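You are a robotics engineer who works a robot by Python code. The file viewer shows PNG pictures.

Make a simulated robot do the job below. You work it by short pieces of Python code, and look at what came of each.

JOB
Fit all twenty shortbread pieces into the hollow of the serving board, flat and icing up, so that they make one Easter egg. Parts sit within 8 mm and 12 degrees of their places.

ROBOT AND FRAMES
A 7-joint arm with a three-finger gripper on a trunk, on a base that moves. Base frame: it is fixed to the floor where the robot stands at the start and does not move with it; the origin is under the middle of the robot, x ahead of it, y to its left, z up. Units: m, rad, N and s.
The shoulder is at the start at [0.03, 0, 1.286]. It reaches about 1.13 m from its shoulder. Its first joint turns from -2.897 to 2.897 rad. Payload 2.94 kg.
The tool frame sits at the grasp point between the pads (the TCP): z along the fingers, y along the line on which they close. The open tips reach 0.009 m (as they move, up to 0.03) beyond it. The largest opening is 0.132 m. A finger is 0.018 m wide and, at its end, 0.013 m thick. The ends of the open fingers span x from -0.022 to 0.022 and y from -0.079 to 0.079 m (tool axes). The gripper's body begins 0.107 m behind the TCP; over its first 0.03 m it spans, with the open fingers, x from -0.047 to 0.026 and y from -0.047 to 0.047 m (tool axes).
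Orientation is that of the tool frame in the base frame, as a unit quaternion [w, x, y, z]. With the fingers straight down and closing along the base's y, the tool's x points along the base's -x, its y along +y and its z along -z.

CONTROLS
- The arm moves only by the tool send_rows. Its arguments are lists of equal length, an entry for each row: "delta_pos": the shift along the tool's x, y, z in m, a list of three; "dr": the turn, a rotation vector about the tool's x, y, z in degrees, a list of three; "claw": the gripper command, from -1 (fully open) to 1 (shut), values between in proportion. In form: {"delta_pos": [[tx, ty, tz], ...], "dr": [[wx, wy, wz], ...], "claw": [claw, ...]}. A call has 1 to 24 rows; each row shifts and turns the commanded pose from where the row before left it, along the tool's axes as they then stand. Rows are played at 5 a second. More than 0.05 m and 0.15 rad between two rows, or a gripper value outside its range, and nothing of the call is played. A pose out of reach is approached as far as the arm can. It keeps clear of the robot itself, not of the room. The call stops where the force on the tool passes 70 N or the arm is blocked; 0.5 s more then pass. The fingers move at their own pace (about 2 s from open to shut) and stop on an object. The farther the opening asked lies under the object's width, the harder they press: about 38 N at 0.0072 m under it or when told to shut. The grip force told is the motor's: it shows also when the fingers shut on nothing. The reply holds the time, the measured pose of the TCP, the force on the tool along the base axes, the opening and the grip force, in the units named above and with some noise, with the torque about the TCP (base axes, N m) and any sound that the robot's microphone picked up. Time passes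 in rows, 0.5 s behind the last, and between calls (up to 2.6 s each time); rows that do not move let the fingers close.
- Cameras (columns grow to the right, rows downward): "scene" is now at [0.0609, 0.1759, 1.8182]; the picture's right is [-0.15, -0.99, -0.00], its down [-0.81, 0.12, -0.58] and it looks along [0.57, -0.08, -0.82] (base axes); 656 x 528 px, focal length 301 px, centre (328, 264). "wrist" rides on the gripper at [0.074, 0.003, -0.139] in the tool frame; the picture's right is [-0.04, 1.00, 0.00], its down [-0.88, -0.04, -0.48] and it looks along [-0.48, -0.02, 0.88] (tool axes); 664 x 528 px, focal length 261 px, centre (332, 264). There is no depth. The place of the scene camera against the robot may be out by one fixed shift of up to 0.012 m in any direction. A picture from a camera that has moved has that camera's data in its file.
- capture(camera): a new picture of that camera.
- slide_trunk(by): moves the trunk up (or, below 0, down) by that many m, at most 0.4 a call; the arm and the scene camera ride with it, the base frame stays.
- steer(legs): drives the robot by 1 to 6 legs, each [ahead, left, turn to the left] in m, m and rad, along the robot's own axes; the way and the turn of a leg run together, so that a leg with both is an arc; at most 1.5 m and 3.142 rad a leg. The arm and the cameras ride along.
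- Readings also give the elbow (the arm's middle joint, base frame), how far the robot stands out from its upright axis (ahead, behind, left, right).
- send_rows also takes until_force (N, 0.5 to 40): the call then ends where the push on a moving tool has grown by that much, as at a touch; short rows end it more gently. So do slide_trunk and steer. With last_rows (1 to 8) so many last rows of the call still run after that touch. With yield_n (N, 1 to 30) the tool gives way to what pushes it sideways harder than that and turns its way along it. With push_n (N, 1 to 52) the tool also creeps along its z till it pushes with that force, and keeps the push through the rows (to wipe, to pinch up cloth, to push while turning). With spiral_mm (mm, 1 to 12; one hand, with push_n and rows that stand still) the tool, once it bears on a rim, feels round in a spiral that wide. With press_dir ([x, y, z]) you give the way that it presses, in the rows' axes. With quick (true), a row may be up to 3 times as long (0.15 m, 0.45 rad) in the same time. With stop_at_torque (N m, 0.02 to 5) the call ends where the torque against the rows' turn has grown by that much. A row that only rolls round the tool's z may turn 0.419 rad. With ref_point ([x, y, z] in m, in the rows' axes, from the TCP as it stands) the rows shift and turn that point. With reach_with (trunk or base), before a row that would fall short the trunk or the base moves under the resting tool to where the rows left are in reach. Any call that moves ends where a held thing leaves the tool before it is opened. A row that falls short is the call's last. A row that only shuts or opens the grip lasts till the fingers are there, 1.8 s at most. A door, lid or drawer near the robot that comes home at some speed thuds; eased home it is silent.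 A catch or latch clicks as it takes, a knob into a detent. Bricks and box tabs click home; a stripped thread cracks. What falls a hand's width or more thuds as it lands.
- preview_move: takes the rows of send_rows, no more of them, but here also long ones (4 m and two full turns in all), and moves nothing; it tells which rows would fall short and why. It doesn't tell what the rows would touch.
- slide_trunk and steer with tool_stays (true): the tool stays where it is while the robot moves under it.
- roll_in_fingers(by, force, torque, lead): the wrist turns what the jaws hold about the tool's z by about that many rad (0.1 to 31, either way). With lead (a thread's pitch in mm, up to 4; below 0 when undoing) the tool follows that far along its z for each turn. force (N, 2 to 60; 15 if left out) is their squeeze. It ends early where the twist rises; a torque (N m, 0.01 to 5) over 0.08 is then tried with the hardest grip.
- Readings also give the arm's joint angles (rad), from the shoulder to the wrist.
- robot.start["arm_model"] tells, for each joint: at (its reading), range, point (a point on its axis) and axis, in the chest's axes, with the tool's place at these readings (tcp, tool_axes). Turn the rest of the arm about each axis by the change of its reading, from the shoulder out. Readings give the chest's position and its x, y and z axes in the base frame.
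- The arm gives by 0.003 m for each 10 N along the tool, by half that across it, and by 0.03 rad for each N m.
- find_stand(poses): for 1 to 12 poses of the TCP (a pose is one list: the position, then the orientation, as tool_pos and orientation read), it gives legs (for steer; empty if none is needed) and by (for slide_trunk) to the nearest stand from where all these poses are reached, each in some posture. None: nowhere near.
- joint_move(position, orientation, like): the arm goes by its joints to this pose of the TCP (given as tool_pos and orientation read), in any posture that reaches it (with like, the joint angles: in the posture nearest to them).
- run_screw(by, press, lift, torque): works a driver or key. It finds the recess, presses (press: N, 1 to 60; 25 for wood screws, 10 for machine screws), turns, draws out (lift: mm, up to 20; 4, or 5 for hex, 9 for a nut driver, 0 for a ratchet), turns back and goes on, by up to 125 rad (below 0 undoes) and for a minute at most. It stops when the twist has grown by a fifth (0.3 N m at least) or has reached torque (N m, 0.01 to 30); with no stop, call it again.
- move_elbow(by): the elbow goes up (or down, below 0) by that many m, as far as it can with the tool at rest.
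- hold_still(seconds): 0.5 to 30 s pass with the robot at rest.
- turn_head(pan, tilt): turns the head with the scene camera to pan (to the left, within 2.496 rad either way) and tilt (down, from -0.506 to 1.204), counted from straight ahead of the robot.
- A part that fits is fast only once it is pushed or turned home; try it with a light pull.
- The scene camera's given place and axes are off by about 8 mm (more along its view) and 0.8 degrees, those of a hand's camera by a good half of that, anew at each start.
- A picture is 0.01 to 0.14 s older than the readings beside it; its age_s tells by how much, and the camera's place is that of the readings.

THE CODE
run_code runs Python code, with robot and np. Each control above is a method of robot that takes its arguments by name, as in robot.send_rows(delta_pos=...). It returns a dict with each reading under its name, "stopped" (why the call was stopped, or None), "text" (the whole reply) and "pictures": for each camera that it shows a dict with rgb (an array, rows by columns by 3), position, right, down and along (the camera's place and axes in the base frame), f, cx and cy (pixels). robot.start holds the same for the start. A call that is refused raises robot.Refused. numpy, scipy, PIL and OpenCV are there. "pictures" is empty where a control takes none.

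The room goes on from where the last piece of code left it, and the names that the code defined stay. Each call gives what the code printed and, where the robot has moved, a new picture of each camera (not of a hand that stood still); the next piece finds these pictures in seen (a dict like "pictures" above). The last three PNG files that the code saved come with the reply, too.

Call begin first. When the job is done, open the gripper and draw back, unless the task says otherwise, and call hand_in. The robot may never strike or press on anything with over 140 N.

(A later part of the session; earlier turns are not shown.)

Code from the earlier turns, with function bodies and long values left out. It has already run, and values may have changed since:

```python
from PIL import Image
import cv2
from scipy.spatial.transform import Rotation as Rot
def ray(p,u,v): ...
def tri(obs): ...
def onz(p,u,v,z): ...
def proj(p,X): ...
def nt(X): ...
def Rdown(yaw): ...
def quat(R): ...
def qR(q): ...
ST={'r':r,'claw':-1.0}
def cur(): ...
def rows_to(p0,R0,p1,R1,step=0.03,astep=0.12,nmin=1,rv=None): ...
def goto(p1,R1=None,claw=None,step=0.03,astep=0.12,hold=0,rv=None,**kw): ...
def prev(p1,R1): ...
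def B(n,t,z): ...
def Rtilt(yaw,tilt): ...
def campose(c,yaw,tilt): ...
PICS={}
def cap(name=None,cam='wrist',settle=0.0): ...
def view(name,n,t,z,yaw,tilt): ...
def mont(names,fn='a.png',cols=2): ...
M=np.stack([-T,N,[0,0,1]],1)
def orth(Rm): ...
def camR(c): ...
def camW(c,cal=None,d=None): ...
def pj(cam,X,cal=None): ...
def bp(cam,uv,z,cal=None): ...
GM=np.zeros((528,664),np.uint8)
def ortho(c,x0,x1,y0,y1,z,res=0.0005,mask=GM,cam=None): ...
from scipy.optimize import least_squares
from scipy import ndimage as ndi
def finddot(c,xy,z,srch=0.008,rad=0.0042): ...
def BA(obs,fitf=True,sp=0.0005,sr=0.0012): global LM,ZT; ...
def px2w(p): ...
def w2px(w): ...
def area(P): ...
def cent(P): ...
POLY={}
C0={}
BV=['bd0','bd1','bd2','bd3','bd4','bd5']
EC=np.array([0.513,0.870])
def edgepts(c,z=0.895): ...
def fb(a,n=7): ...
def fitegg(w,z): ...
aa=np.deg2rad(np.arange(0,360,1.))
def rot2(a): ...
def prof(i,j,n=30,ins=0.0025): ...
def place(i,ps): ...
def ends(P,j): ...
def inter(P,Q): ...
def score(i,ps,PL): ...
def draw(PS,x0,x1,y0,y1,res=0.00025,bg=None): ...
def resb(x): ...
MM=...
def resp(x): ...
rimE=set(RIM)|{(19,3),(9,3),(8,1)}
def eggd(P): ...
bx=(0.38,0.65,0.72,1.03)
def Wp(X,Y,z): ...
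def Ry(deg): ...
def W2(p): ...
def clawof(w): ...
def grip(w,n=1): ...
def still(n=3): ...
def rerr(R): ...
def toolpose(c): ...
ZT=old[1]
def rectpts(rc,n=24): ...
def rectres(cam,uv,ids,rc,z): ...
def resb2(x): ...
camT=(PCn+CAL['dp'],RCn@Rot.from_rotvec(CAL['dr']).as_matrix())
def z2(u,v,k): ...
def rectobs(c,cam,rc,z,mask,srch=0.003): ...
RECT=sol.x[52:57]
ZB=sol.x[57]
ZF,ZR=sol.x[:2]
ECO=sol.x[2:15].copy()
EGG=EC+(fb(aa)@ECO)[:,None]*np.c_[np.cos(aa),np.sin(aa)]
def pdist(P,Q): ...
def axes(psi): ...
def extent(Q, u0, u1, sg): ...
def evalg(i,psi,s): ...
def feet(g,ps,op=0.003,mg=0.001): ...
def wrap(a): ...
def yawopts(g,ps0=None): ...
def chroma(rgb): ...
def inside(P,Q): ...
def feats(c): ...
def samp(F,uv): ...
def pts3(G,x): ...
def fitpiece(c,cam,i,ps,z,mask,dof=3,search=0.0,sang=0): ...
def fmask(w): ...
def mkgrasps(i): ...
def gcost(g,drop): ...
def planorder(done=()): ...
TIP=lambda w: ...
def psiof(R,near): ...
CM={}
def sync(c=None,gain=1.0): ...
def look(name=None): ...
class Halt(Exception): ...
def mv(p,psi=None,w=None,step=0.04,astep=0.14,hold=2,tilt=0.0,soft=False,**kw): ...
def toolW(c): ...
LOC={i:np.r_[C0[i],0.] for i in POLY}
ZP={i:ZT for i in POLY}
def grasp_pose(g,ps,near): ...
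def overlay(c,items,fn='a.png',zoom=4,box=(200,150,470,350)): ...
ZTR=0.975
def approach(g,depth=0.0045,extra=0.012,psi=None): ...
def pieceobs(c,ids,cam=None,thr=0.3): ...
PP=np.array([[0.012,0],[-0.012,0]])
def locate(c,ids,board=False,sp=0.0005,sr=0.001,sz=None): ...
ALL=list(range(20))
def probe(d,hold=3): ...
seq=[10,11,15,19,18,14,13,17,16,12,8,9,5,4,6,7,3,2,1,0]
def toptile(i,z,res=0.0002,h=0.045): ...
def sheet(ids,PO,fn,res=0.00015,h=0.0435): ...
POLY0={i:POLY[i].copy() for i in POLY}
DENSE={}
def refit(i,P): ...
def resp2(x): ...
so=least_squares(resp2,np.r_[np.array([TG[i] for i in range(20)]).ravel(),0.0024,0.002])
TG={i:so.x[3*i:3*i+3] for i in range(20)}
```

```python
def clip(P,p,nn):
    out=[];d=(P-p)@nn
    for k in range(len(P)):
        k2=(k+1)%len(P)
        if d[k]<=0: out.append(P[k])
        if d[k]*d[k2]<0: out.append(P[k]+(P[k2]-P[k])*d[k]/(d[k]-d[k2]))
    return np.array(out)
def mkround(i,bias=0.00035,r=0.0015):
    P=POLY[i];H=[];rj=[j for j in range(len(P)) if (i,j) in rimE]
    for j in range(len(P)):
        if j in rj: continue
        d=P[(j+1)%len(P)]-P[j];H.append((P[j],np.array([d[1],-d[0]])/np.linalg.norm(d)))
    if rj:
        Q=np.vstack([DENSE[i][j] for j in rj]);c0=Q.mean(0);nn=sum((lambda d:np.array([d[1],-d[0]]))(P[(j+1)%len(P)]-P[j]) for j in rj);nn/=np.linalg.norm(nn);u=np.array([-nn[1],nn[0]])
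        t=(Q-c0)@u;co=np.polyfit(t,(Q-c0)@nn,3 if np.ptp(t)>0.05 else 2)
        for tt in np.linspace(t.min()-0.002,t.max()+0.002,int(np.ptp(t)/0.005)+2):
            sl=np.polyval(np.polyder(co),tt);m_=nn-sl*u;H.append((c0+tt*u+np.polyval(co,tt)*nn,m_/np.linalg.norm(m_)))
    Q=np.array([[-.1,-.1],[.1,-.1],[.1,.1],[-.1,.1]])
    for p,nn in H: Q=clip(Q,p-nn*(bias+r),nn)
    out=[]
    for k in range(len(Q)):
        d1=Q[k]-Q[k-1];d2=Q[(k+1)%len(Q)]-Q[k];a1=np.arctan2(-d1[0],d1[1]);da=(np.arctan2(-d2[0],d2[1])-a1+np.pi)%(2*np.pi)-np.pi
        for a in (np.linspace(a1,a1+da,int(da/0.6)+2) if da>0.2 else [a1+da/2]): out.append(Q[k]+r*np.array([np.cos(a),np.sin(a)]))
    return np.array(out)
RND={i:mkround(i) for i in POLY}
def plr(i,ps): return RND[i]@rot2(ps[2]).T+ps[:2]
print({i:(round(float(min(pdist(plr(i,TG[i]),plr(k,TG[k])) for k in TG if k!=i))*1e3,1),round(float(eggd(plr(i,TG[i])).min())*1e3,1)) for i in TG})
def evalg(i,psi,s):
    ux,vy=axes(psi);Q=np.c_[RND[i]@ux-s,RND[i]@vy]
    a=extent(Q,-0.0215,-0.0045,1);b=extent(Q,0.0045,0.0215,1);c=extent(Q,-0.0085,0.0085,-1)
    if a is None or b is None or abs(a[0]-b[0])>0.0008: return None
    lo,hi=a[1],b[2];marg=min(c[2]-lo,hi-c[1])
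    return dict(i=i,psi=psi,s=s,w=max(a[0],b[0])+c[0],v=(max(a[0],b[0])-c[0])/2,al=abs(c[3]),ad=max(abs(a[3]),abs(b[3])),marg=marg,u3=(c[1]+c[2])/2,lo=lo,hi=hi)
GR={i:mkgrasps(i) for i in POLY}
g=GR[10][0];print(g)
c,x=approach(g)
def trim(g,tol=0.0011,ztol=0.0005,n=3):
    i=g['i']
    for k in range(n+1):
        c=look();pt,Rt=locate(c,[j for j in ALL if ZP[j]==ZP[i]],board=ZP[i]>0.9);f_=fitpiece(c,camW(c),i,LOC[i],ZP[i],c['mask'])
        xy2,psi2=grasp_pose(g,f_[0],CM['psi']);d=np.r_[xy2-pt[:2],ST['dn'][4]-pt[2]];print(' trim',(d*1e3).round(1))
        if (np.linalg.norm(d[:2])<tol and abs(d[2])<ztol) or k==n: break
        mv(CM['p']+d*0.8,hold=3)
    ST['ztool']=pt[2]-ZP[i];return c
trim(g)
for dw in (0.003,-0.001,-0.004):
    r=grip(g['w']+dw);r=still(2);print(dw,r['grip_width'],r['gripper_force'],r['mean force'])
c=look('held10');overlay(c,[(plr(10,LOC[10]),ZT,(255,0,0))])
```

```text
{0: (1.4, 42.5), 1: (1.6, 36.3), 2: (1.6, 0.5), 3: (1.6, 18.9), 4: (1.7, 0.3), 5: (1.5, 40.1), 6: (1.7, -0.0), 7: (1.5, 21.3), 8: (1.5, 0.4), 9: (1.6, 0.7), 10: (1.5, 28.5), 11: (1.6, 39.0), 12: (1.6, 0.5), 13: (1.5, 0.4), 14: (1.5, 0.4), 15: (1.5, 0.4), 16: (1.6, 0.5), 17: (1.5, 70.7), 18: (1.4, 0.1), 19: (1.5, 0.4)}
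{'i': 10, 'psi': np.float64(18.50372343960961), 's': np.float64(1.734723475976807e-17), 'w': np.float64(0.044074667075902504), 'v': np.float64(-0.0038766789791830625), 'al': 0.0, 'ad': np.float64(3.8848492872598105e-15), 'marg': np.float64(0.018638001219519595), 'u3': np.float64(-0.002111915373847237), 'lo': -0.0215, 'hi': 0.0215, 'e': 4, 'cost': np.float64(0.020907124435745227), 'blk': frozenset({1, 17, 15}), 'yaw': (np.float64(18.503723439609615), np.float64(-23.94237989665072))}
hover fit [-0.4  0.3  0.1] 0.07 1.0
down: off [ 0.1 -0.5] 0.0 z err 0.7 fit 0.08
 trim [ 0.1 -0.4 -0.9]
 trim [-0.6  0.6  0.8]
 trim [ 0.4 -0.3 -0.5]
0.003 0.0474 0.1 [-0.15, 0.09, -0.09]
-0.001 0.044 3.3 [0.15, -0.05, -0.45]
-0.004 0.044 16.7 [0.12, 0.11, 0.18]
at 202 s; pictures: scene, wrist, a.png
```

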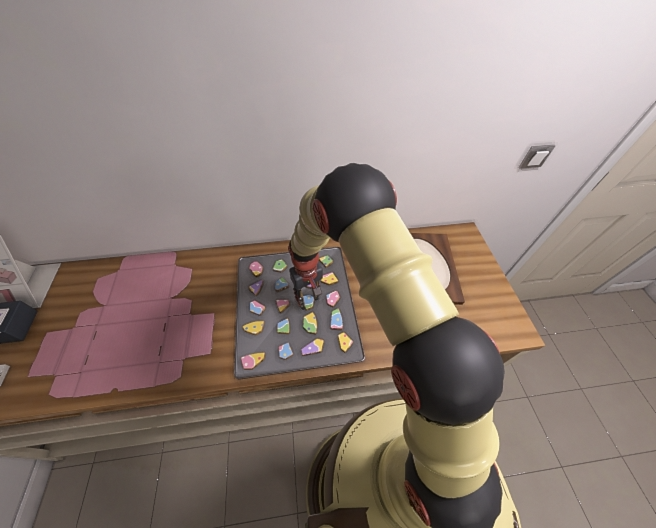

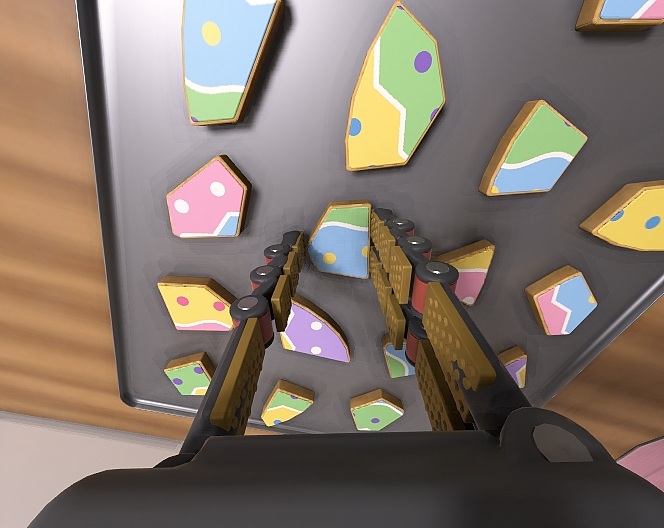

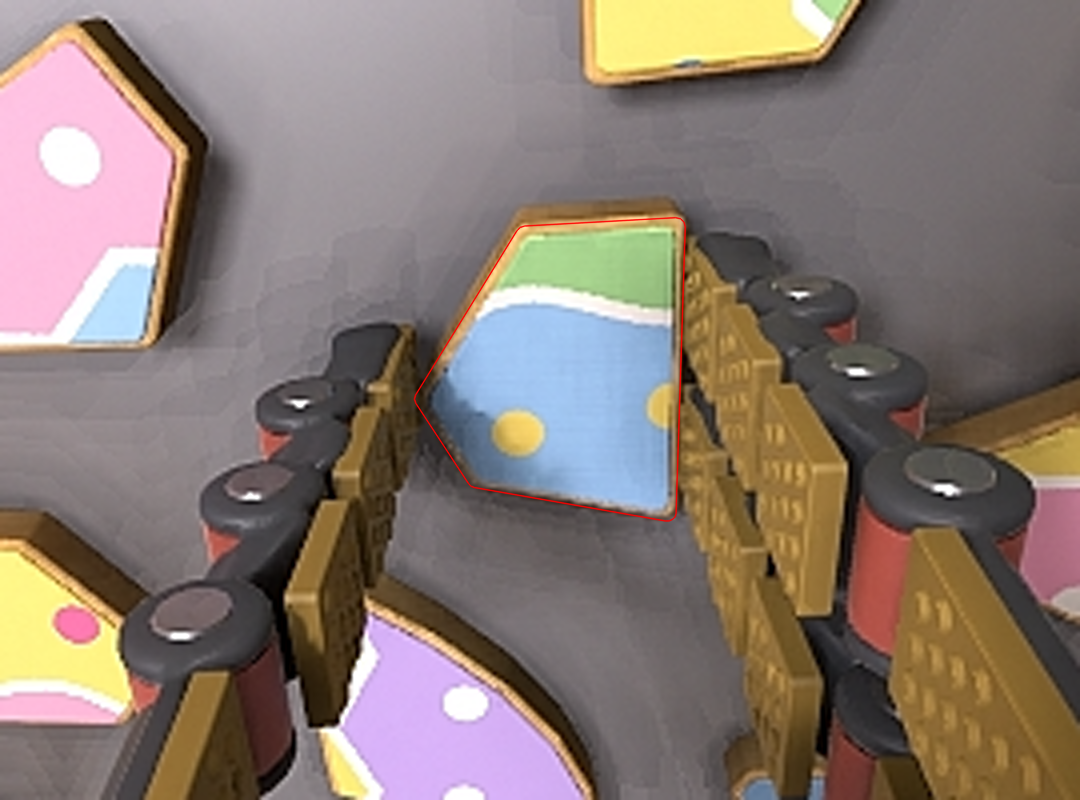

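```python
Hm=np.diag([-1.,1,-1]);camH=(Hm@camT[0],Hm@camT[1])
def inhand(c,i,x0,dof=3,**kw):
    return fitpiece(c,camH,i,x0,-ST['ztool'],c['mask'],dof=dof,**kw)
def hand0(g):
    # piece pose in the hand frame for an ideal grasp
    ux,vy=axes(g['psi']);A=np.array([-ux,vy]);return np.r_[g['s'],-g['v'],np.arctan2(A[1,0],A[0,0])]
def heldW(c,xh):
    pt,Rt=toolW(c);A=Rt@Hm;p=pt+A@np.array([xh[0],xh[1],-ST['ztool']]);u=A@np.array([np.cos(xh[2]),np.sin(xh[2]),0])
    return np.r_[p[:2],np.arctan2(u[1],u[0])],p[2]
def fmt(x): return (np.array(x[:3])*[1e3,1e3,57.296]).round(1)
print('ztool',ST['ztool'],'ideal',fmt(hand0(g)));f_=inhand(c,10,hand0(g));print(fmt(f_[0]),f_[1:])
mv(CM['p']+[0,0,0.012],step=0.004);r=mv([*CM['p'][:2],0.965],step=0.02);c=look();f_=inhand(c,10,f_[0][:3]);print(fmt(f_[0]),f_[1:],r['grip_width'],r['gripper_force'])
f6=inhand(c,10,f_[0][:3],dof=6);print('6dof',fmt(f6[0]),f6[0][3],np.degrees(f6[0][4:]),f6[1])
XH=f_[0][:3]
def toolfor(i,xh,ps,near):
    # tool xy, psi that put the held piece at pose ps
    psi=near+wrap(np.degrees(ps[2]-xh[2])-90-near);ux,vy=axes(psi)
    return ps[:2]-(-ux*xh[0]+vy*xh[1]),psi
xy,psi=toolfor(10,XH,TG[10],g['yaw'][1]);print(xy,psi)
mv([*CM['p'][:2],ZTR],hold=0);mv([*xy,ZTR],psi,hold=0);r=mv([*xy,0.95],psi,hold=3,step=0.02)
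c=sync(gain=0.7);locate(c,[],board=True);print(c['locinfo'],(c['adj']*1e3).round(1));f_=inhand(c,10,XH);print(fmt(f_[0]),f_[1:]);pw,zw=heldW(c,f_[0]);print(fmt(pw-TG[10]),zw)
overlay(c,[(plr(10,pw),zw,(255,0,0)),(plr(10,TG[10]),ZF,(0,160,0)),(EGG,ZF,(0,160,0)),(rectpts(RECT)[0],ZB,(0,255,255))],zoom=2,box=(0,0,664,450));
```

```text
ztool 0.024844930070196947 ideal [   0.     3.9 -108.5]
[   0.5    3.7 -108. ] (0.08721230924129486, np.float64(1.0))
[   0.5    3.7 -108. ] (0.08900940418243408, np.float64(1.0)) 0.044 16.9
6dof [  -0.3    3.7 -108.1] -0.023116541256173948 [-0.20568517  0.97382199] 0.08079543709754944
[0.46604705 0.84952744] -24.448273109385525
([], 39, 0.14332464365957032) [-0.2 -0.3  0.2 -0.   0.2 -0.3]
[   0.5    3.7 -108. ] (0.1356855034828186, np.float64(1.0))
[-1.2 -0.  -0. ] 0.9236860178996548
at 209 s; pictures: scene, wrist, a.png
```

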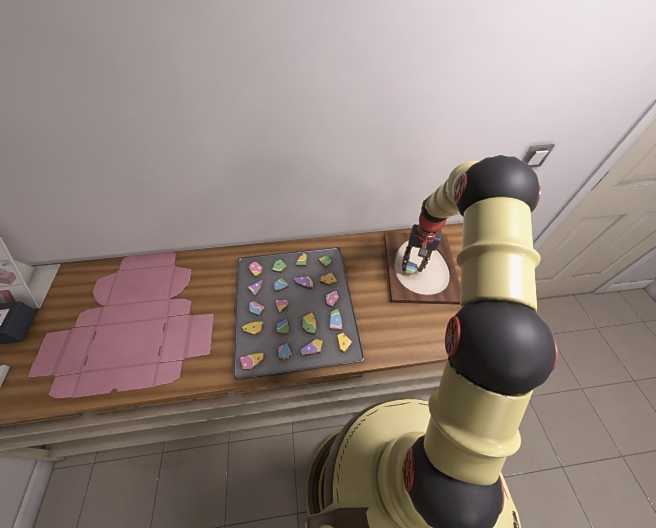

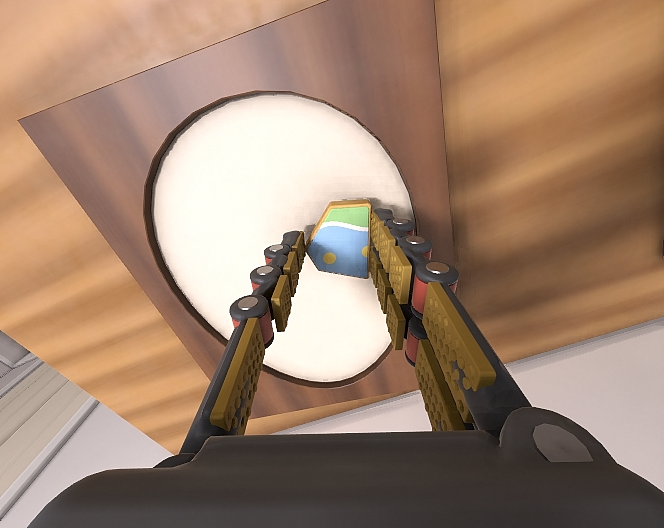

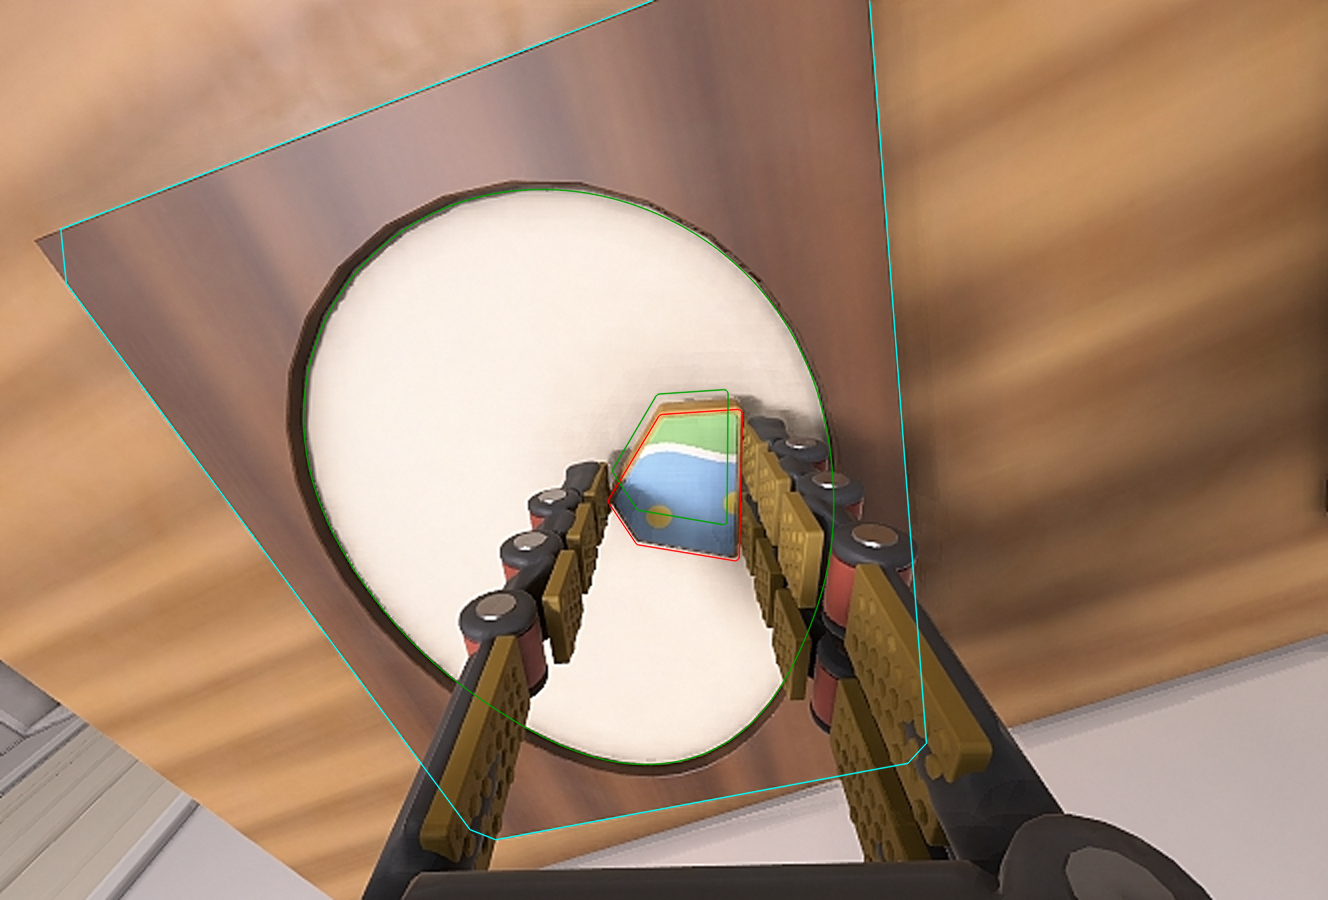

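```python
PLACED=[];ZTB=0.9050
def eggobs(c,cam,mask):
    g=c['rgb'][...,2].astype(np.float32);out=[];tt=np.arange(-0.004,0.004,0.0001)
    for k in range(0,360,4):
        p=EGG[k];d=EGG[(k+1)%360]-EGG[k-1];nn=np.array([d[1],-d[0]])/np.linalg.norm(d)
        if (p-cam[0][:2])@nn<0.0: continue
        uv=pj(cam,np.c_[p+tt[:,None]*nn,np.full(len(tt),ZF)])
        if ndi.map_coordinates(mask,[uv[:,1],uv[:,0]],order=0,cval=1).any():continue
        v=ndi.map_coordinates(g,[uv[:,1],uv[:,0]],order=1);gr=ndi.gaussian_filter1d(v,4,order=1);j=15+np.argmin(gr[15:-15])
        if v[:j-10].mean()<150 or v[j+8:j+14].mean()>80: continue
        out.append(uv[j])
    return np.array(out).reshape(-1,2)
def maskpiece(m,cam,P,z0,z1,grow=3):
    q=np.vstack([pj(cam,np.c_[P,np.full(len(P),z)]) for z in (z0,z1)]);hull=cv2.convexHull(np.round(q).astype(np.int32))
    cv2.fillConvexPoly(m,hull,1);cv2.polylines(m,[hull],True,1,2*grow+1);return m
def locate(c,ids,board=False,sp=0.0005,sr=0.001,held=None):
    c['adj']=None;cam=camW(c);m0=c['mask'];m=m0.copy()
    if held is not None: maskpiece(m,camH,plr(held[0],held[1]),-ST['ztool'],-ST['ztool']-0.011,2)
    c['mask']=m;ob=pieceobs(c,ids,cam);c['mask']=m0;X=[];U=[]
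    for i,f_ in ob.items():
        X.append(pts3(PP,np.r_[LOC[i],ZP[i],0,0]));U.append(pj(cam,pts3(PP,f_[0])))
    X=np.array(X).reshape(-1,3);U=np.array(U).reshape(-1,2)
    if board:
        for i in PLACED: maskpiece(m,cam,plr(i,LOC[i]),ZTB,ZF,5)
        ro=rectobs(c,cam,RECT,ZB,m);eo=eggobs(c,cam,m)
    def res(d):
        cm=camW(c,d=d);o=[d[:3]/sp,d[3:]/sr,((pj(cm,X)-U)/0.25).ravel()]
        if board and len(ro[1]): o.append(rectres(cm,*ro,RECT,ZB)/0.0006)
        if board and len(eo): o.append(eggd(bp(cm,eo,ZF)[:,:2])/0.0009)
        return np.concatenate(o)
    so=least_squares(res,np.zeros(6),loss='soft_l1',x_scale=1e-3);c['adj']=so.x
    c['locinfo']=(sorted(ob),len(ro[1]) if board else 0,len(eo) if board else 0,round(float(np.median(abs(so.fun[6:]))),2) if len(so.fun)>6 else -1)
    return toolW(c)
def clear(i,ps,rim=True):
    P=plr(i,ps);d={k:pdist(P,plr(k,LOC[k])) for k in PLACED if k!=i and np.linalg.norm(LOC[k][:2]-ps[:2])<0.09}
    if rim: d['rim']=eggd(P).min()
    return {k:v for k,v in d.items() if v<0.006}
def measure(i):
    c=look();f_=inhand(c,i,ST['xh'])
    if f_ is None or f_[1]>0.4: raise Halt('in-hand fit bad %s'%(f_,))
    if np.abs(fmt(f_[0][:3]-ST['xh'])).max()>0.5: print('  slipped in hand',fmt(f_[0][:3]-ST['xh']),round(f_[1],2))
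    ST['xh']=f_[0][:3];locate(c,PLACED,board=True,held=(i,ST['xh']));pw,zw=heldW(c,ST['xh']);return c,pw,zw
def dpose(a,b): return np.r_[a[:2]-b[:2],np.deg2rad(wrap(np.degrees(a[2]-b[2])))]
def servo(i,ps,z,tol=0.0005,ztol=0.0005,n=8,tag='',**kw):
    log=[]
    for k in range(n+1):
        c,pw,zw=measure(i);d=dpose(ps,pw);e=np.linalg.norm(d[:2])+abs(d[2])*0.02;log.append('%.1f/%.1f'%(e*1e3,(zw-z)*1e3))
        if (e<tol*(1+0.1*k) and abs(z-zw)<ztol*(1+0.1*k)) or k==n: break
        pt,_=toolW(c);gn=0.9 if k==0 else 0.65
        dxy=d[:2]+(rot2(d[2])-np.eye(2))@(pt[:2]-pw[:2])
        r=mv(CM['p']+gn*np.r_[dxy,z-zw],CM['psi']+np.degrees(d[2]),step=0.003,hold=3,**kw)
    print(' servo',tag,log,'err',fmt(-d),{k:round(float(v)*1e3,1) for k,v in clear(i,pw).items()},c['locinfo'][1:]);return c,pw,zw
ST['xh']=XH
mv(CM['p']+[0.001,0,-0.015],step=0.005,hold=3)
c,pw,zw=servo(10,TG[10],ZTB+0.003)
for k in range(2):
    r=mv(CM['p']+[0,0,-0.006],step=0.0005,hold=0,soft=True,until_force=2.0);print(r['stopped'],r['contact_force'])
    r=still(3);c,pw,zw=measure(10);print(zw,r['mean force'],fmt(dpose(pw,TG[10])))
    mv(CM['p']+[0,0,0.002],hold=3)
```

```text
servo  ['1.0/2.2', '0.4/-0.5'] err [ 0.1  0.3 -0.1] {} (34, 52, 0.38)
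stopped in row 10: the force on the tool changed by as much as was asked; the commanded pose now lies on the row's line, as far along as the tool got [0.5, 0.2, 0.0]
0.9051333072223504 [-0.04, -0.12, -0.17] [ 0.2 -0.  -0. ]
stopped in row 8: the force on the tool changed by as much as was asked; the commanded pose now lies on the row's line, as far along as the tool got [0.2, -0.5, -0.1]
0.905168190058591 [-0.07, 0.25, -0.07] [-0.1  0.6 -0.1]
at 220 s; pictures: scene, wrist
```

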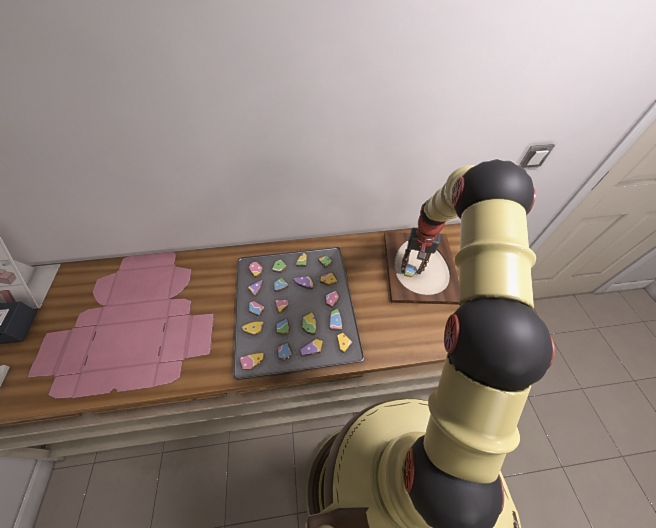

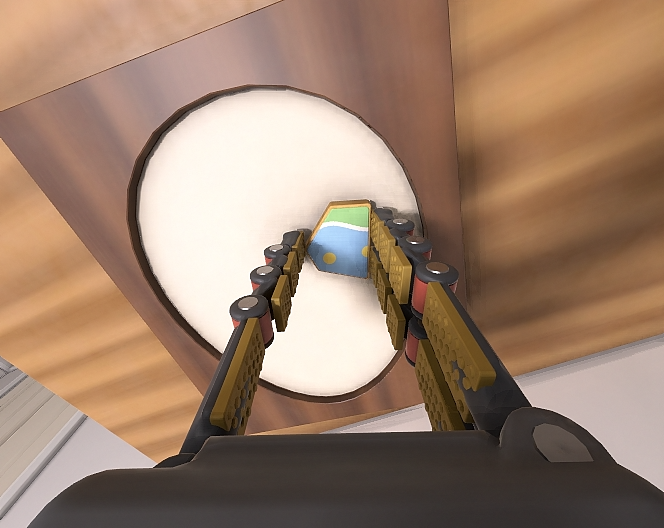

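```python
def release(i,g,pw,op=0.006):
    r=grip(g['w']+op);r=still(1)
    c=look();locate(c,PLACED,board=True);f_=fitpiece(c,camW(c),i,pw,ZTB,c['mask'])
    print(' released',r['grip_width'],'shift',fmt(dpose(f_[0],pw)),round(f_[1],2))
    LOC[i]=f_[0][:3];ZP[i]=ZTB
    if i not in PLACED: PLACED.append(i)
    mv(CM['p']+[0,0,0.008],step=0.004,hold=0);mv([*CM['p'][:2],ZTR],step=0.03,hold=0)
def survey(fn='a.png',psi=None,upd=True,z=0.975,draw_=True):
    psi=float(np.clip(CM['psi'],-110,100)) if psi is None else psi
    xy=np.array([0.511,0.868])-axes(psi)[0]*0.085
    mv([*xy,z],psi,w=0.1318,hold=3);r=still(4);c=sync(gain=0.5)
    locate(c,[],board=True);cam=camW(c);o={}
    if len(PLACED)>=6: locate(c,PLACED,board=True);cam=camW(c)
    for i in PLACED:
        f_=fitpiece(c,cam,i,LOC[i],ZTB,c['mask'])
        if f_ is None: o[i]='hidden';continue
        d=fmt(dpose(f_[0],LOC[i]))
        if abs(d).max()>0.45 or f_[1]>0.3: o[i]=('moved',d.tolist(),round(f_[1],2))
        if upd and f_[1]<0.35 and f_[2]>0.8: LOC[i]=f_[0][:3]
    print(' survey',c['locinfo'][1:],o);print(' off target',{i:fmt(dpose(LOC[i],TG[i])).tolist() for i in PLACED if np.linalg.norm(LOC[i][:2]-TG[i][:2])>0.0007 or abs(dpose(LOC[i],TG[i])[2])>0.015 or i==PLACED[-1]})
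    im,_=ortho(c,*bx,ZTB,0.0003)
    if draw_:
        for i in TG:
            if i in PLACED: continue
            P=plr(i,TG[i]);cv2.polylines(im,[np.round(np.c_[(P[:,0]-bx[0])/0.0003,(bx[3]-P[:,1])/0.0003]*16).astype(np.int32)],True,(0,150,0),1,cv2.LINE_AA,4)
    Image.fromarray(im).save(fn);ST['sv']=c;return c
c,pw,zw=servo(10,TG[10],ZTB+0.0006,tol=0.0004)
release(10,g,pw);survey();
```

```text
servo  ['0.6/1.8', '1.0/-0.3', '1.3/1.0', '0.6/-0.2', '0.6/-0.2', '0.9/-0.2', '0.2/-0.3'] err [-0.1  0.2 -0. ] {} (28, 54, 0.45)
 released 0.0503 shift [-0.1  0.1  0.5] 0.13
 survey (33, 42, 0.22) {10: ('moved', [-0.6, -0.4, -0.2], 0.21)}
 off target {10: [-0.8, -0.1, 0.3]}
at 232 s; pictures: scene, wrist, a.png
```

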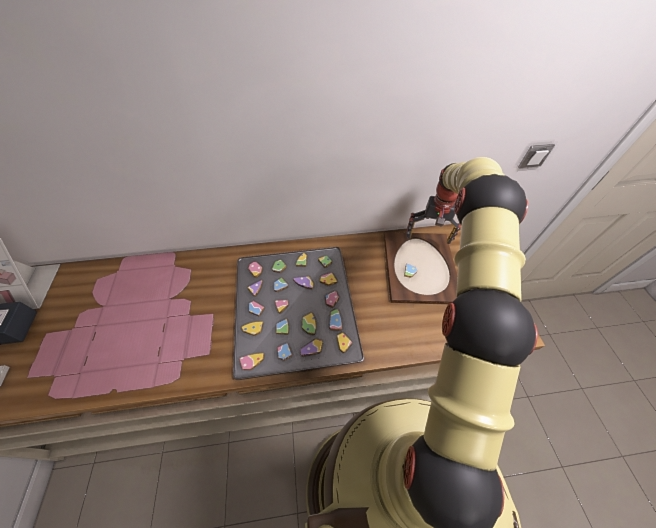

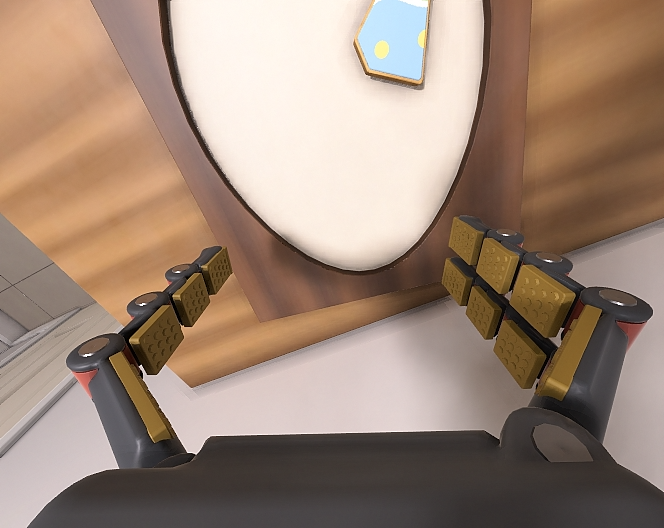

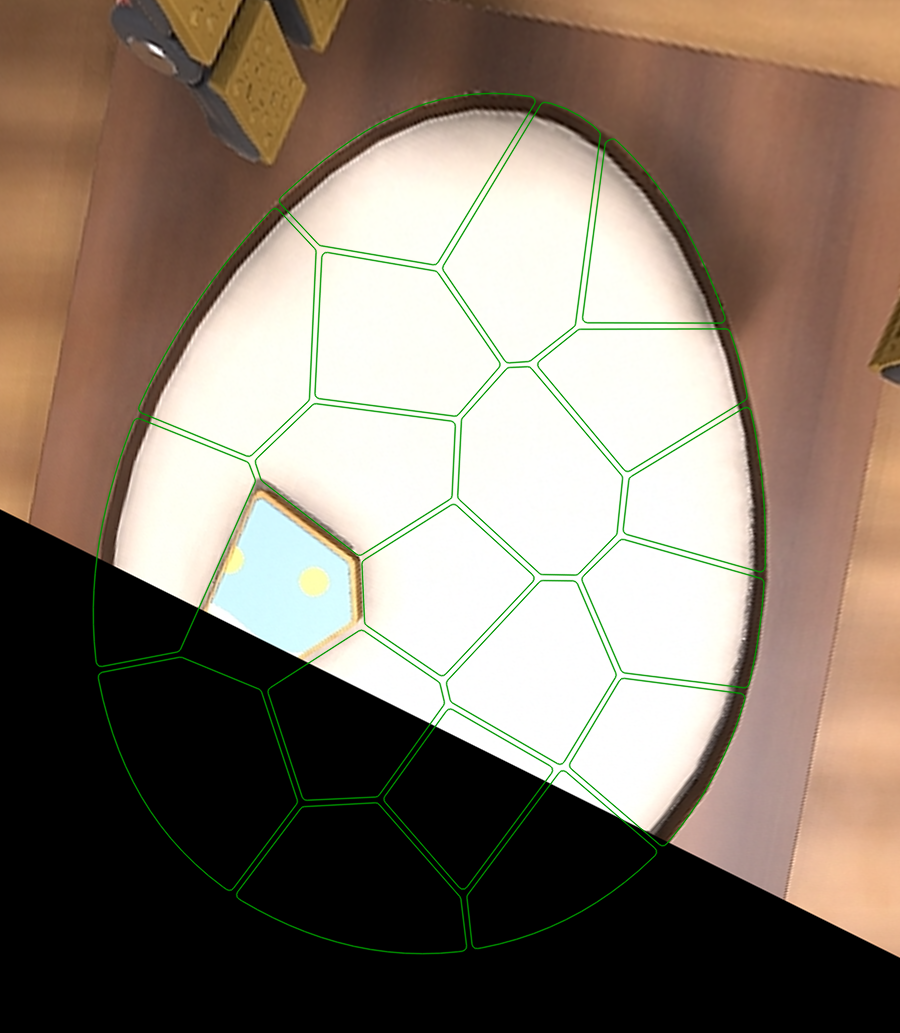

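```python
def survey(fn='a.png',psi=None,upd=True,z=1.0,draw_=True,tilt=10):
    psi=float(np.clip(CM['psi'],-110,100)) if psi is None else psi
    xy=np.array([0.511,0.868])+axes(psi)[0]*0.01
    mv([*xy,z],psi,w=0.1318,hold=3,tilt=tilt);r=still(4);c=sync(gain=0.5)
    locate(c,[],board=True);cam=camW(c);o={}
    if len(PLACED)>=6: locate(c,PLACED,board=True);cam=camW(c)
    for i in PLACED:
        f_=fitpiece(c,cam,i,LOC[i],ZTB,c['mask'])
        if f_ is None: o[i]='hidden';continue
        d=fmt(dpose(f_[0],LOC[i]))
        if abs(d).max()>0.45 or f_[1]>0.3: o[i]=('moved',d.tolist(),round(f_[1],2))
        if upd and f_[1]<0.35 and f_[2]>0.8: LOC[i]=f_[0][:3]
    print(' survey',c['locinfo'][1:],o);print(' off target',{i:fmt(dpose(LOC[i],TG[i])).tolist() for i in PLACED if np.linalg.norm(LOC[i][:2]-TG[i][:2])>0.0007 or abs(dpose(LOC[i],TG[i])[2])>0.015 or i==PLACED[-1]})
    im,_=ortho(c,*bx,ZTB,0.0003)
    if draw_:
        for i in TG:
            if i in PLACED: continue
            P=plr(i,TG[i]);cv2.polylines(im,[np.round(np.c_[(P[:,0]-bx[0])/0.0003,(bx[3]-P[:,1])/0.0003]*16).astype(np.int32)],True,(0,150,0),1,cv2.LINE_AA,4)
    Image.fromarray(im).save(fn);ST['sv']=c;return c
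SV=[]
for psi in (0,80,-90):
    c=survey(psi=psi);SV.append(c);print((c['adj']*1e3).round(1))
ims=[]
for c in SV+[PICS['touch35']]:
    if 'mask' not in c: c['mask']=fmask(0.035);locate(c,[],board=True)
    # unrolled rim strip, rectified on the floor plane
    tt=np.arange(-0.004,0.008,0.00005);A=np.deg2rad(np.arange(0,360,0.25));rr=(fb(A)@ECO)[None]+tt[:,None]
    uv=pj(camW(c),np.stack([EC[0]+rr*np.cos(A),EC[1]+rr*np.sin(A),np.full(rr.shape,ZF)],-1)).astype(np.float32)
    im=cv2.remap(c['rgb'],uv[...,0],uv[...,1],cv2.INTER_CUBIC);im[80,::4]=(0,255,0)
    P=np.c_[EC[0]+(fb(A)@ECO)*np.cos(A),EC[1]+(fb(A)@ECO)*np.sin(A),np.full(len(A),ZR)];q=bp(camW(c),pj(camW(c),P),ZF)[:,:2]
    k=np.clip(np.round(80+(np.hypot(*(q-EC).T)-fb(np.arctan2(*(q-EC).T[::-1]))@ECO)/0.00005).astype(int),0,239);im[k[::4],np.arange(len(A))[::4]]=(255,0,0);ims.append(im)
Image.fromarray(np.vstack(ims)).save('b.png')
```

```text
survey (60, 57, 0.13) {}
 off target {10: [-0.9, 0.3, 0.4]}
[-0.1 -0.7  0.8 -0.1 -0.   0.2]
 survey (51, 45, 0.23) {}
 off target {10: [-1.1, -0.0, 0.4]}
[ 0.   0.5  0.6  0.6 -0.2  0. ]
 survey (64, 55, 0.26) {10: ('moved', [0.5, 0.2, -0.0], 0.09)}
 off target {10: [-0.6, 0.2, 0.4]}
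[ 0.   0.2  0.1  0.   0.1 -0.6]
at 246 s; pictures: scene, wrist, a.png, b.png
```

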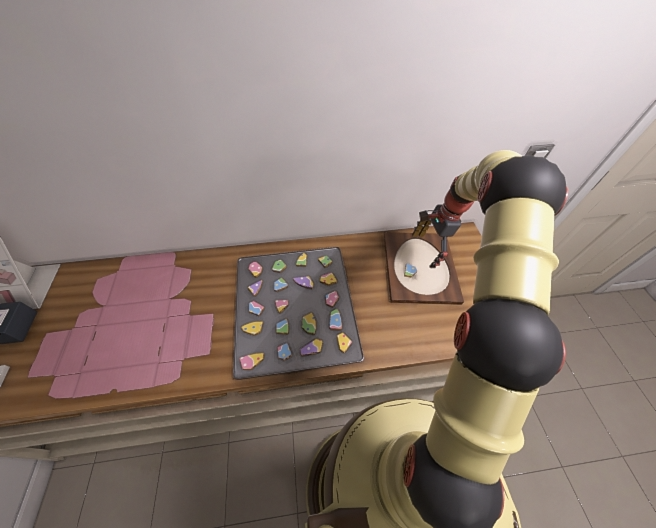

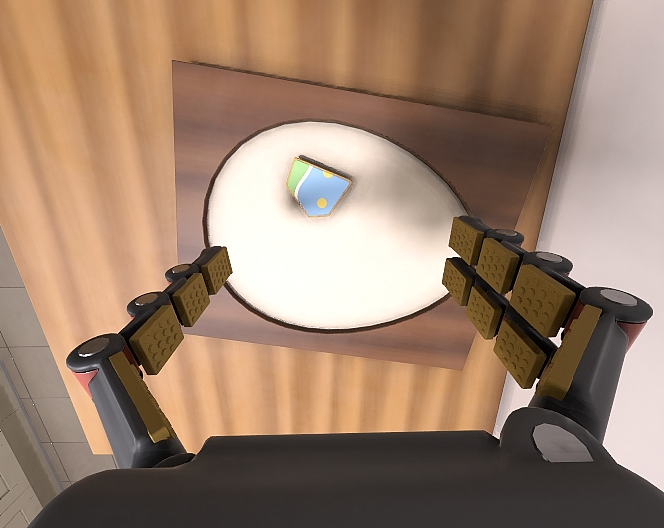

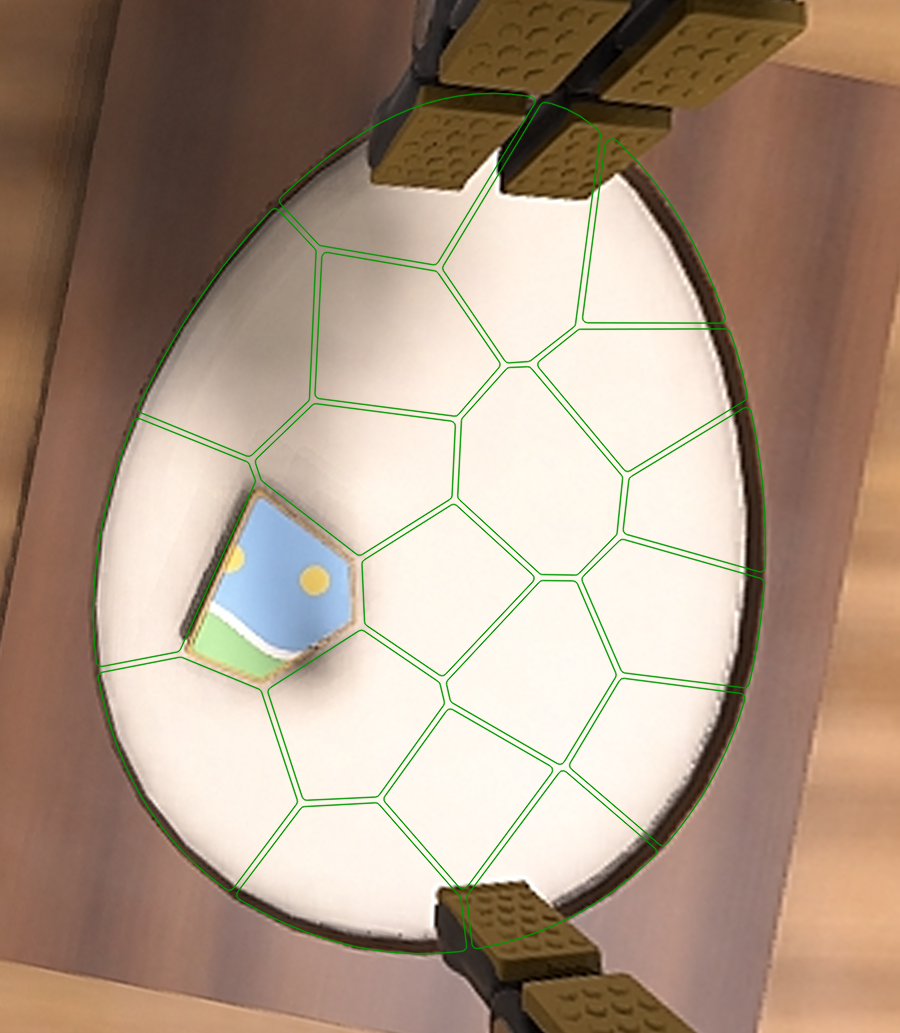

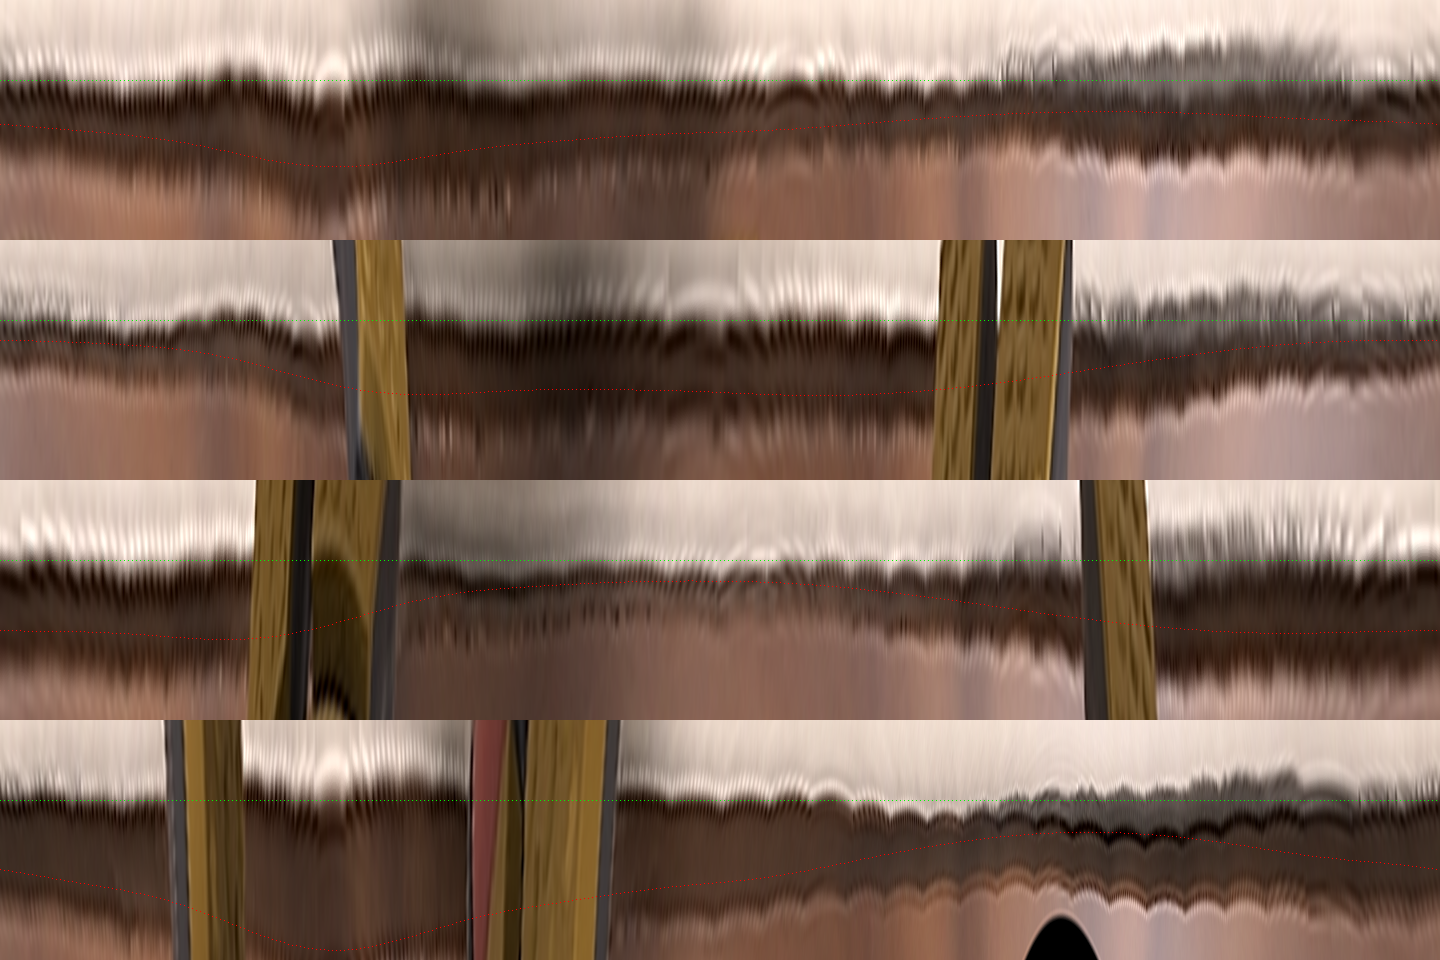

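```python
def subpk(gr,k):
    a,b,c_=gr[k-1],gr[k],gr[k+1];return k+0.5*(a-c_)/(a-2*b+c_-1e-12)
def rectobs(c,cam,rc,z,mask,srch=0.0025):
    g=c['rgb'][...,1].astype(np.float32);P,Nn,sd=rectpts(rc,30);out=[];ids=[]
    tt=np.arange(-srch-0.002,srch+0.002,0.0001)
    for p,nn,j in zip(P,Nn,sd):
        if (cam[0][:2]-p)@nn>-0.01: continue
        al=np.linspace(-0.003,0.003,7)[:,None,None]*np.array([-nn[1],nn[0]]);Q=p+tt[None,:,None]*nn+al
        uv=pj(cam,np.concatenate([Q,np.full(Q.shape[:2]+(1,),z)],-1))
        if ndi.map_coordinates(mask,[uv[...,1],uv[...,0]],order=0,cval=1).any():continue
        v=ndi.map_coordinates(g,[uv[...,1],uv[...,0]],order=1).mean(0);v=v/v[:15].mean();gr=ndi.gaussian_filter1d(v,4,order=1)
        k=20+np.argmax(gr[20:-20]);k2=10+np.argmin(gr[10:-10])
        if -gr[k2]>0.5*gr[k] and -gr[k2]>0.01 and k2<k+5:
            if v[k2+5:k2+15].mean()>0.72: continue
            k=k2
        elif gr[k]<0.008 or v[k:k+20].mean()<1.1: continue
        out.append(uv[3,k]);ids.append(j)
    return np.array(out).reshape(-1,2),np.array(ids,int)
NH=11
RCO=np.r_[ECO,np.zeros(2*NH-1-len(ECO))];RCO[0]+=0.0017
def rimd(P,co=None):
    co=RCO if co is None else co
    P=P-EC;a=np.arctan2(P[...,1],P[...,0]);r=fb(a,NH)@co;dr=(fb(a+1e-3,NH)@co-r)/1e-3
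    return (r-np.hypot(P[...,0],P[...,1]))*r/np.hypot(r,dr)
RIML=EC+(fb(aa,NH)@RCO)[:,None]*np.c_[np.cos(aa),np.sin(aa)]
def rimobs(c,cam,mask,stp=3):
    g=c['rgb'][...,0].astype(np.float32);out=[];tt=np.arange(-0.0028,0.004,0.0001)
    for k in range(0,360,stp):
        p=RIML[k];d=RIML[(k+1)%360]-RIML[k-1];d/=np.linalg.norm(d);nn=np.array([d[1],-d[0]])
        if (p-cam[0][:2])@nn<0.0: continue
        Q=p+tt[None,:,None]*nn+np.linspace(-0.0015,0.0015,5)[:,None,None]*d
        uv=pj(cam,np.concatenate([Q,np.full(Q.shape[:2]+(1,),ZR)],-1))
        if ndi.map_coordinates(mask,[uv[...,1],uv[...,0]],order=0,cval=1).any():continue
        v=ndi.map_coordinates(g,[uv[...,1],uv[...,0]],order=1).mean(0);gr=ndi.gaussian_filter1d(v,4,order=1);j=10+np.argmax(gr[10:-18])
        if j in (10,len(tt)-19) or v[j+8:j+18].mean()-v[j-10:j-4].mean()<25: continue
        out.append(uv[2,j])
    return np.array(out).reshape(-1,2)
BC_=[PICS[k] for k in BV]+SV+[PICS[k] for k in ('touch35','touch50','touch66')]
for k,w in (('touch35',0.035),('touch50',0.05),('touch66',0.066)): PICS[k]['mask']=fmask(w)
for it in range(2):
    OB=[]
    for c in BC_:
        m=c.get('mask',GM).copy();cam=camW(c)
        p10=None
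        if any(c is s_ for s_ in SV): p10=pj(cam,pts3(PP,fitpiece(c,cam,10,LOC[10],ZTB,m)[0]))
        OB.append((rectobs(c,cam,RECT,ZB,m),rimobs(c,cam,m,2),p10))
    nv=len(BC_);nc=len(RCO)
    def resb3(x):
        co=x[:nc];rc=x[nc:nc+5];zb,zr=x[nc+5:nc+7];l10=x[nc+7:nc+10];D=x[nc+10:].reshape(-1,6);o=[]
        for v,c in enumerate(BC_):
            cam=camW(c,d=D[v]);sc=0.24/(cam[0][2]-zr)
            o+=[rectres(cam,*OB[v][0],rc,zb)*sc/0.0003,rimd(bp(cam,OB[v][1],zr)[:,:2],co)*sc/0.0003]
            if OB[v][2] is not None: o.append(((pj(cam,pts3(PP,np.r_[l10,ZTB,0,0]))-OB[v][2])/0.15).ravel())
        return np.r_[np.concatenate(o),(D[:,:3]/0.0003).ravel(),(D[:,3:]/0.0006).ravel()]
    sol=least_squares(resb3,np.r_[RCO,RECT,ZB,ZR,LOC[10],np.zeros(6*nv)],loss='soft_l1',x_scale='jac',max_nfev=25)
    x=sol.x;RCO=x[:nc];RECT=x[nc:nc+5];ZB,ZR=x[nc+5:nc+7];LOC[10]=x[nc+7:nc+10];D=x[nc+10:].reshape(-1,6)
    for v,c in enumerate(BC_): c['adj']=D[v]
    RIML=EC+(fb(aa,NH)@RCO)[:,None]*np.c_[np.cos(aa),np.sin(aa)]
    print(RECT,ZB,ZR,np.median(abs(sol.fun))*0.3,fmt(dpose(LOC[10],TG[10])),[(len(o[0][1]),len(o[1])) for o in OB])
print((D*1e3).round(1).std(0));print((eggd(RIML[::15])*-1e3).round(1))
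def eggd(P): return rimd(P)
so=least_squares(resp2,np.r_[np.array([TG[i] for i in range(20)]).ravel(),0.001,0.002]);print('gap',so.x[60:],so.fun[:3*len(MM)].reshape(-1,3).std(0)*[.5,.5,2],so.fun[3*len(MM):].std()*0.8)
TG2=TG;TG={i:so.x[3*i:3*i+3] for i in range(20)};print(fmt(dpose(LOC[10],TG[10])),[fmt(dpose(TG[i],TG2[i])).tolist() for i in (6,15,12,13)])
print({i:(round(float(min(pdist(plr(i,TG[i]),plr(k,TG[k])) for k in TG if k!=i))*1e3,1),round(float(eggd(plr(i,TG[i])).min())*1e3,1)) for i in TG})
```

```text
[ 0.51245689  0.87382205 -0.18749064  0.25014365  0.31437338] 0.8997853442361459 0.899379821109149 0.13203848724690043 [-0.8  0.   0.4] [(73, 152), (70, 160), (82, 112), (60, 138), (69, 142), (50, 129), (72, 145), (61, 141), (82, 119), (53, 123), (53, 94), (52, 115)]
[ 0.51243614  0.8738234  -0.18748542  0.25019238  0.31439104] 0.8997520635893109 0.8993921779714829 0.12076053004781383 [-0.8  0.   0.4] [(72, 151), (70, 160), (82, 117), (64, 138), (69, 141), (50, 130), (73, 145), (61, 141), (82, 121), (52, 120), (53, 117), (52, 115)]
[0.52334395 0.4219663  0.49665548 0.7926748  0.84590517 0.99205175]
[1.7 1.5 2.  1.7 1.4 2.2 1.8 1.3 1.9 1.8 1.4 1.6 1.7 1.4 1.4 1.8 1.8 1.8
 2.2 2.7 2.5 2.  2.1 2.2]
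gap [0.00089614 0.0023307 ] [0.10764517 0.07501107 0.36828683] 0.15138653411154512
[-1.2  0.3  0.2] [[0.1, -0.3, 0.5], [0.5, -0.4, 0.3], [0.7, -0.1, 0.1], [0.1, 0.0, 0.2]]
{0: (1.4, 44.0), 1: (1.4, 38.3), 2: (1.6, 2.5), 3: (1.6, 21.0), 4: (1.6, 2.5), 5: (1.4, 42.0), 6: (1.5, 2.3), 7: (1.4, 23.4), 8: (1.4, 2.5), 9: (1.5, 2.6), 10: (1.4, 30.3), 11: (1.4, 40.9), 12: (1.5, 2.6), 13: (1.4, 2.5), 14: (1.4, 2.6), 15: (1.4, 2.6), 16: (1.5, 2.6), 17: (1.4, 72.7), 18: (1.4, 2.5), 19: (1.5, 2.5)}
at 246 s; pictures: none, as the robot has not moved
```

```python
def locate(c,ids,board=False,sp=0.0005,sr=0.001,held=None):
    c['adj']=None;cam=camW(c);m0=c['mask'];m=m0.copy()
    if held is not None: maskpiece(m,camH,plr(held[0],held[1]),-ST['ztool'],-ST['ztool']-0.011,2)
    c['mask']=m;ob=pieceobs(c,ids,cam);c['mask']=m0;X=[];U=[]
    for i,f_ in ob.items():
        X.append(pts3(PP,np.r_[LOC[i],ZP[i],0,0]));U.append(pj(cam,pts3(PP,f_[0])))
    X=np.array(X).reshape(-1,3);U=np.array(U).reshape(-1,2)
    if board:
        for i in PLACED: maskpiece(m,cam,plr(i,LOC[i]),ZTB,ZF,1)
        ro=rectobs(c,cam,RECT,ZB,m);eo=rimobs(c,cam,m)
    def res(d):
        cm=camW(c,d=d);o=[d[:3]/sp,d[3:]/sr,((pj(cm,X)-U)/0.25).ravel()]
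        if board and len(ro[1]): o.append(rectres(cm,*ro,RECT,ZB)/0.0006)
        if board and len(eo): o.append(rimd(bp(cm,eo,ZR)[:,:2])/0.0006)
        return np.concatenate(o)
    so=least_squares(res,np.zeros(6),loss='soft_l1',x_scale=1e-3);c['adj']=so.x;c['ob']=ob;c['cam0']=cam
    c['locinfo']=(sorted(ob),len(ro[1]) if board else 0,len(eo) if board else 0,round(float(np.median(abs(so.fun[6:]))),2) if len(so.fun)>6 else -1)
    return toolW(c)
mv([-0.06,0.5635,0.975],0,w=0.035,hold=0);mv([-0.06,0.5635,0.935],0,hold=3,step=0.02);sync()
r=mv([-0.06,0.5635,0.912],step=0.001,hold=0,soft=True,until_force=2.0);print(r['stopped'])
c=look();p,_=locate(c,[i for i in ALL if i not in PLACED]);print(p,p[2]-TIP(0.035),c['locinfo']);Image.fromarray(c['rgb']).save('a.png')
mv(CM['p']+[0,0,0.04],step=0.02)
GR={i:mkgrasps(i) for i in POLY};ORD,PLAN=planorder(PLACED)
```

```text
stopped in row 14: the force on the tool changed by as much as was asked; the commanded pose now lies on the row's line, as far along as the tool got
[-0.05919223  0.56448435  0.9216743 ] 0.8925742973567435 ([13, 15, 18, 19], 0, 0, 0.26)
2 e 3 c0.2 w57 a0 s0 m15 set [  77. -130.] [5, 12, 13]
13 e 4 c0.1 w39 a0 s-4 m14 set [ -3. -31.] [5, 8]
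8 e 1 c0.8 w54 a0 s5 m7 set [ 148. -187.] [0, 5, 9, 17]
4 e 5 c0.5 w55 a0 s-2 m9 set [33. 90.] [18, 19]
9 e 3 c1.3 w41 a11 s8 m9 set [  13. -175.] [0, 19]
0 e 1 c0.5 w41 a0 s5 m16 set [  29. -140.] [11, 17, 18, 19]
17 e 0 c0.2 w51 a0 s0 m8 drop [61.  3.] [0, 1, 5, 8, 10, 11]
6 e 2 c1.8 w45 a0 s12 m5 set [ 70. -50.] [7, 18]
18 e 0 c2.1 w43 a0 s9 m6 drop [ 93. -31.] [4, 6, 7, 19]
19 e 1 c0.0 w50 a0 s0 m13 drop [131.  40.] [0, 4, 9]
15 e 1 c1.0 w73 a0 s0 m16 set [  78. -112.] [11, 14, 16]
16 e 4 c0.1 w44 a0 s4 m9 set [-88. -35.] [7, 11]
14 e 7 c1.2 w45 a10 s-7 m12 set [ -12. -162.] [1, 12]
12 e 4 c0.0 w43 a0 s2 m10 set [-86.  74.] [1, 3]
11 e 5 c0.0 w45 a0 s0 m13 drop [ -2. 122.] [0, 7, 10, 16, 17]
7 e 0 c0.0 w51 a0 s0 m11 drop [  57. -145.] [6, 11, 16, 18]
5 e 5 c0.0 w48 a0 s0 m12 drop [  -5. -157.] [0, 1, 3, 8, 13]
3 e 2 c0.6 w44 a0 s4 m10 drop [-74.  41.] [1, 2, 5, 12, 13]
1 e 1 c0.0 w51 a0 s0 m15 drop [  68. -124.] [5, 10, 12, 14, 17]
at 257 s; pictures: scene, wrist, a.png
```

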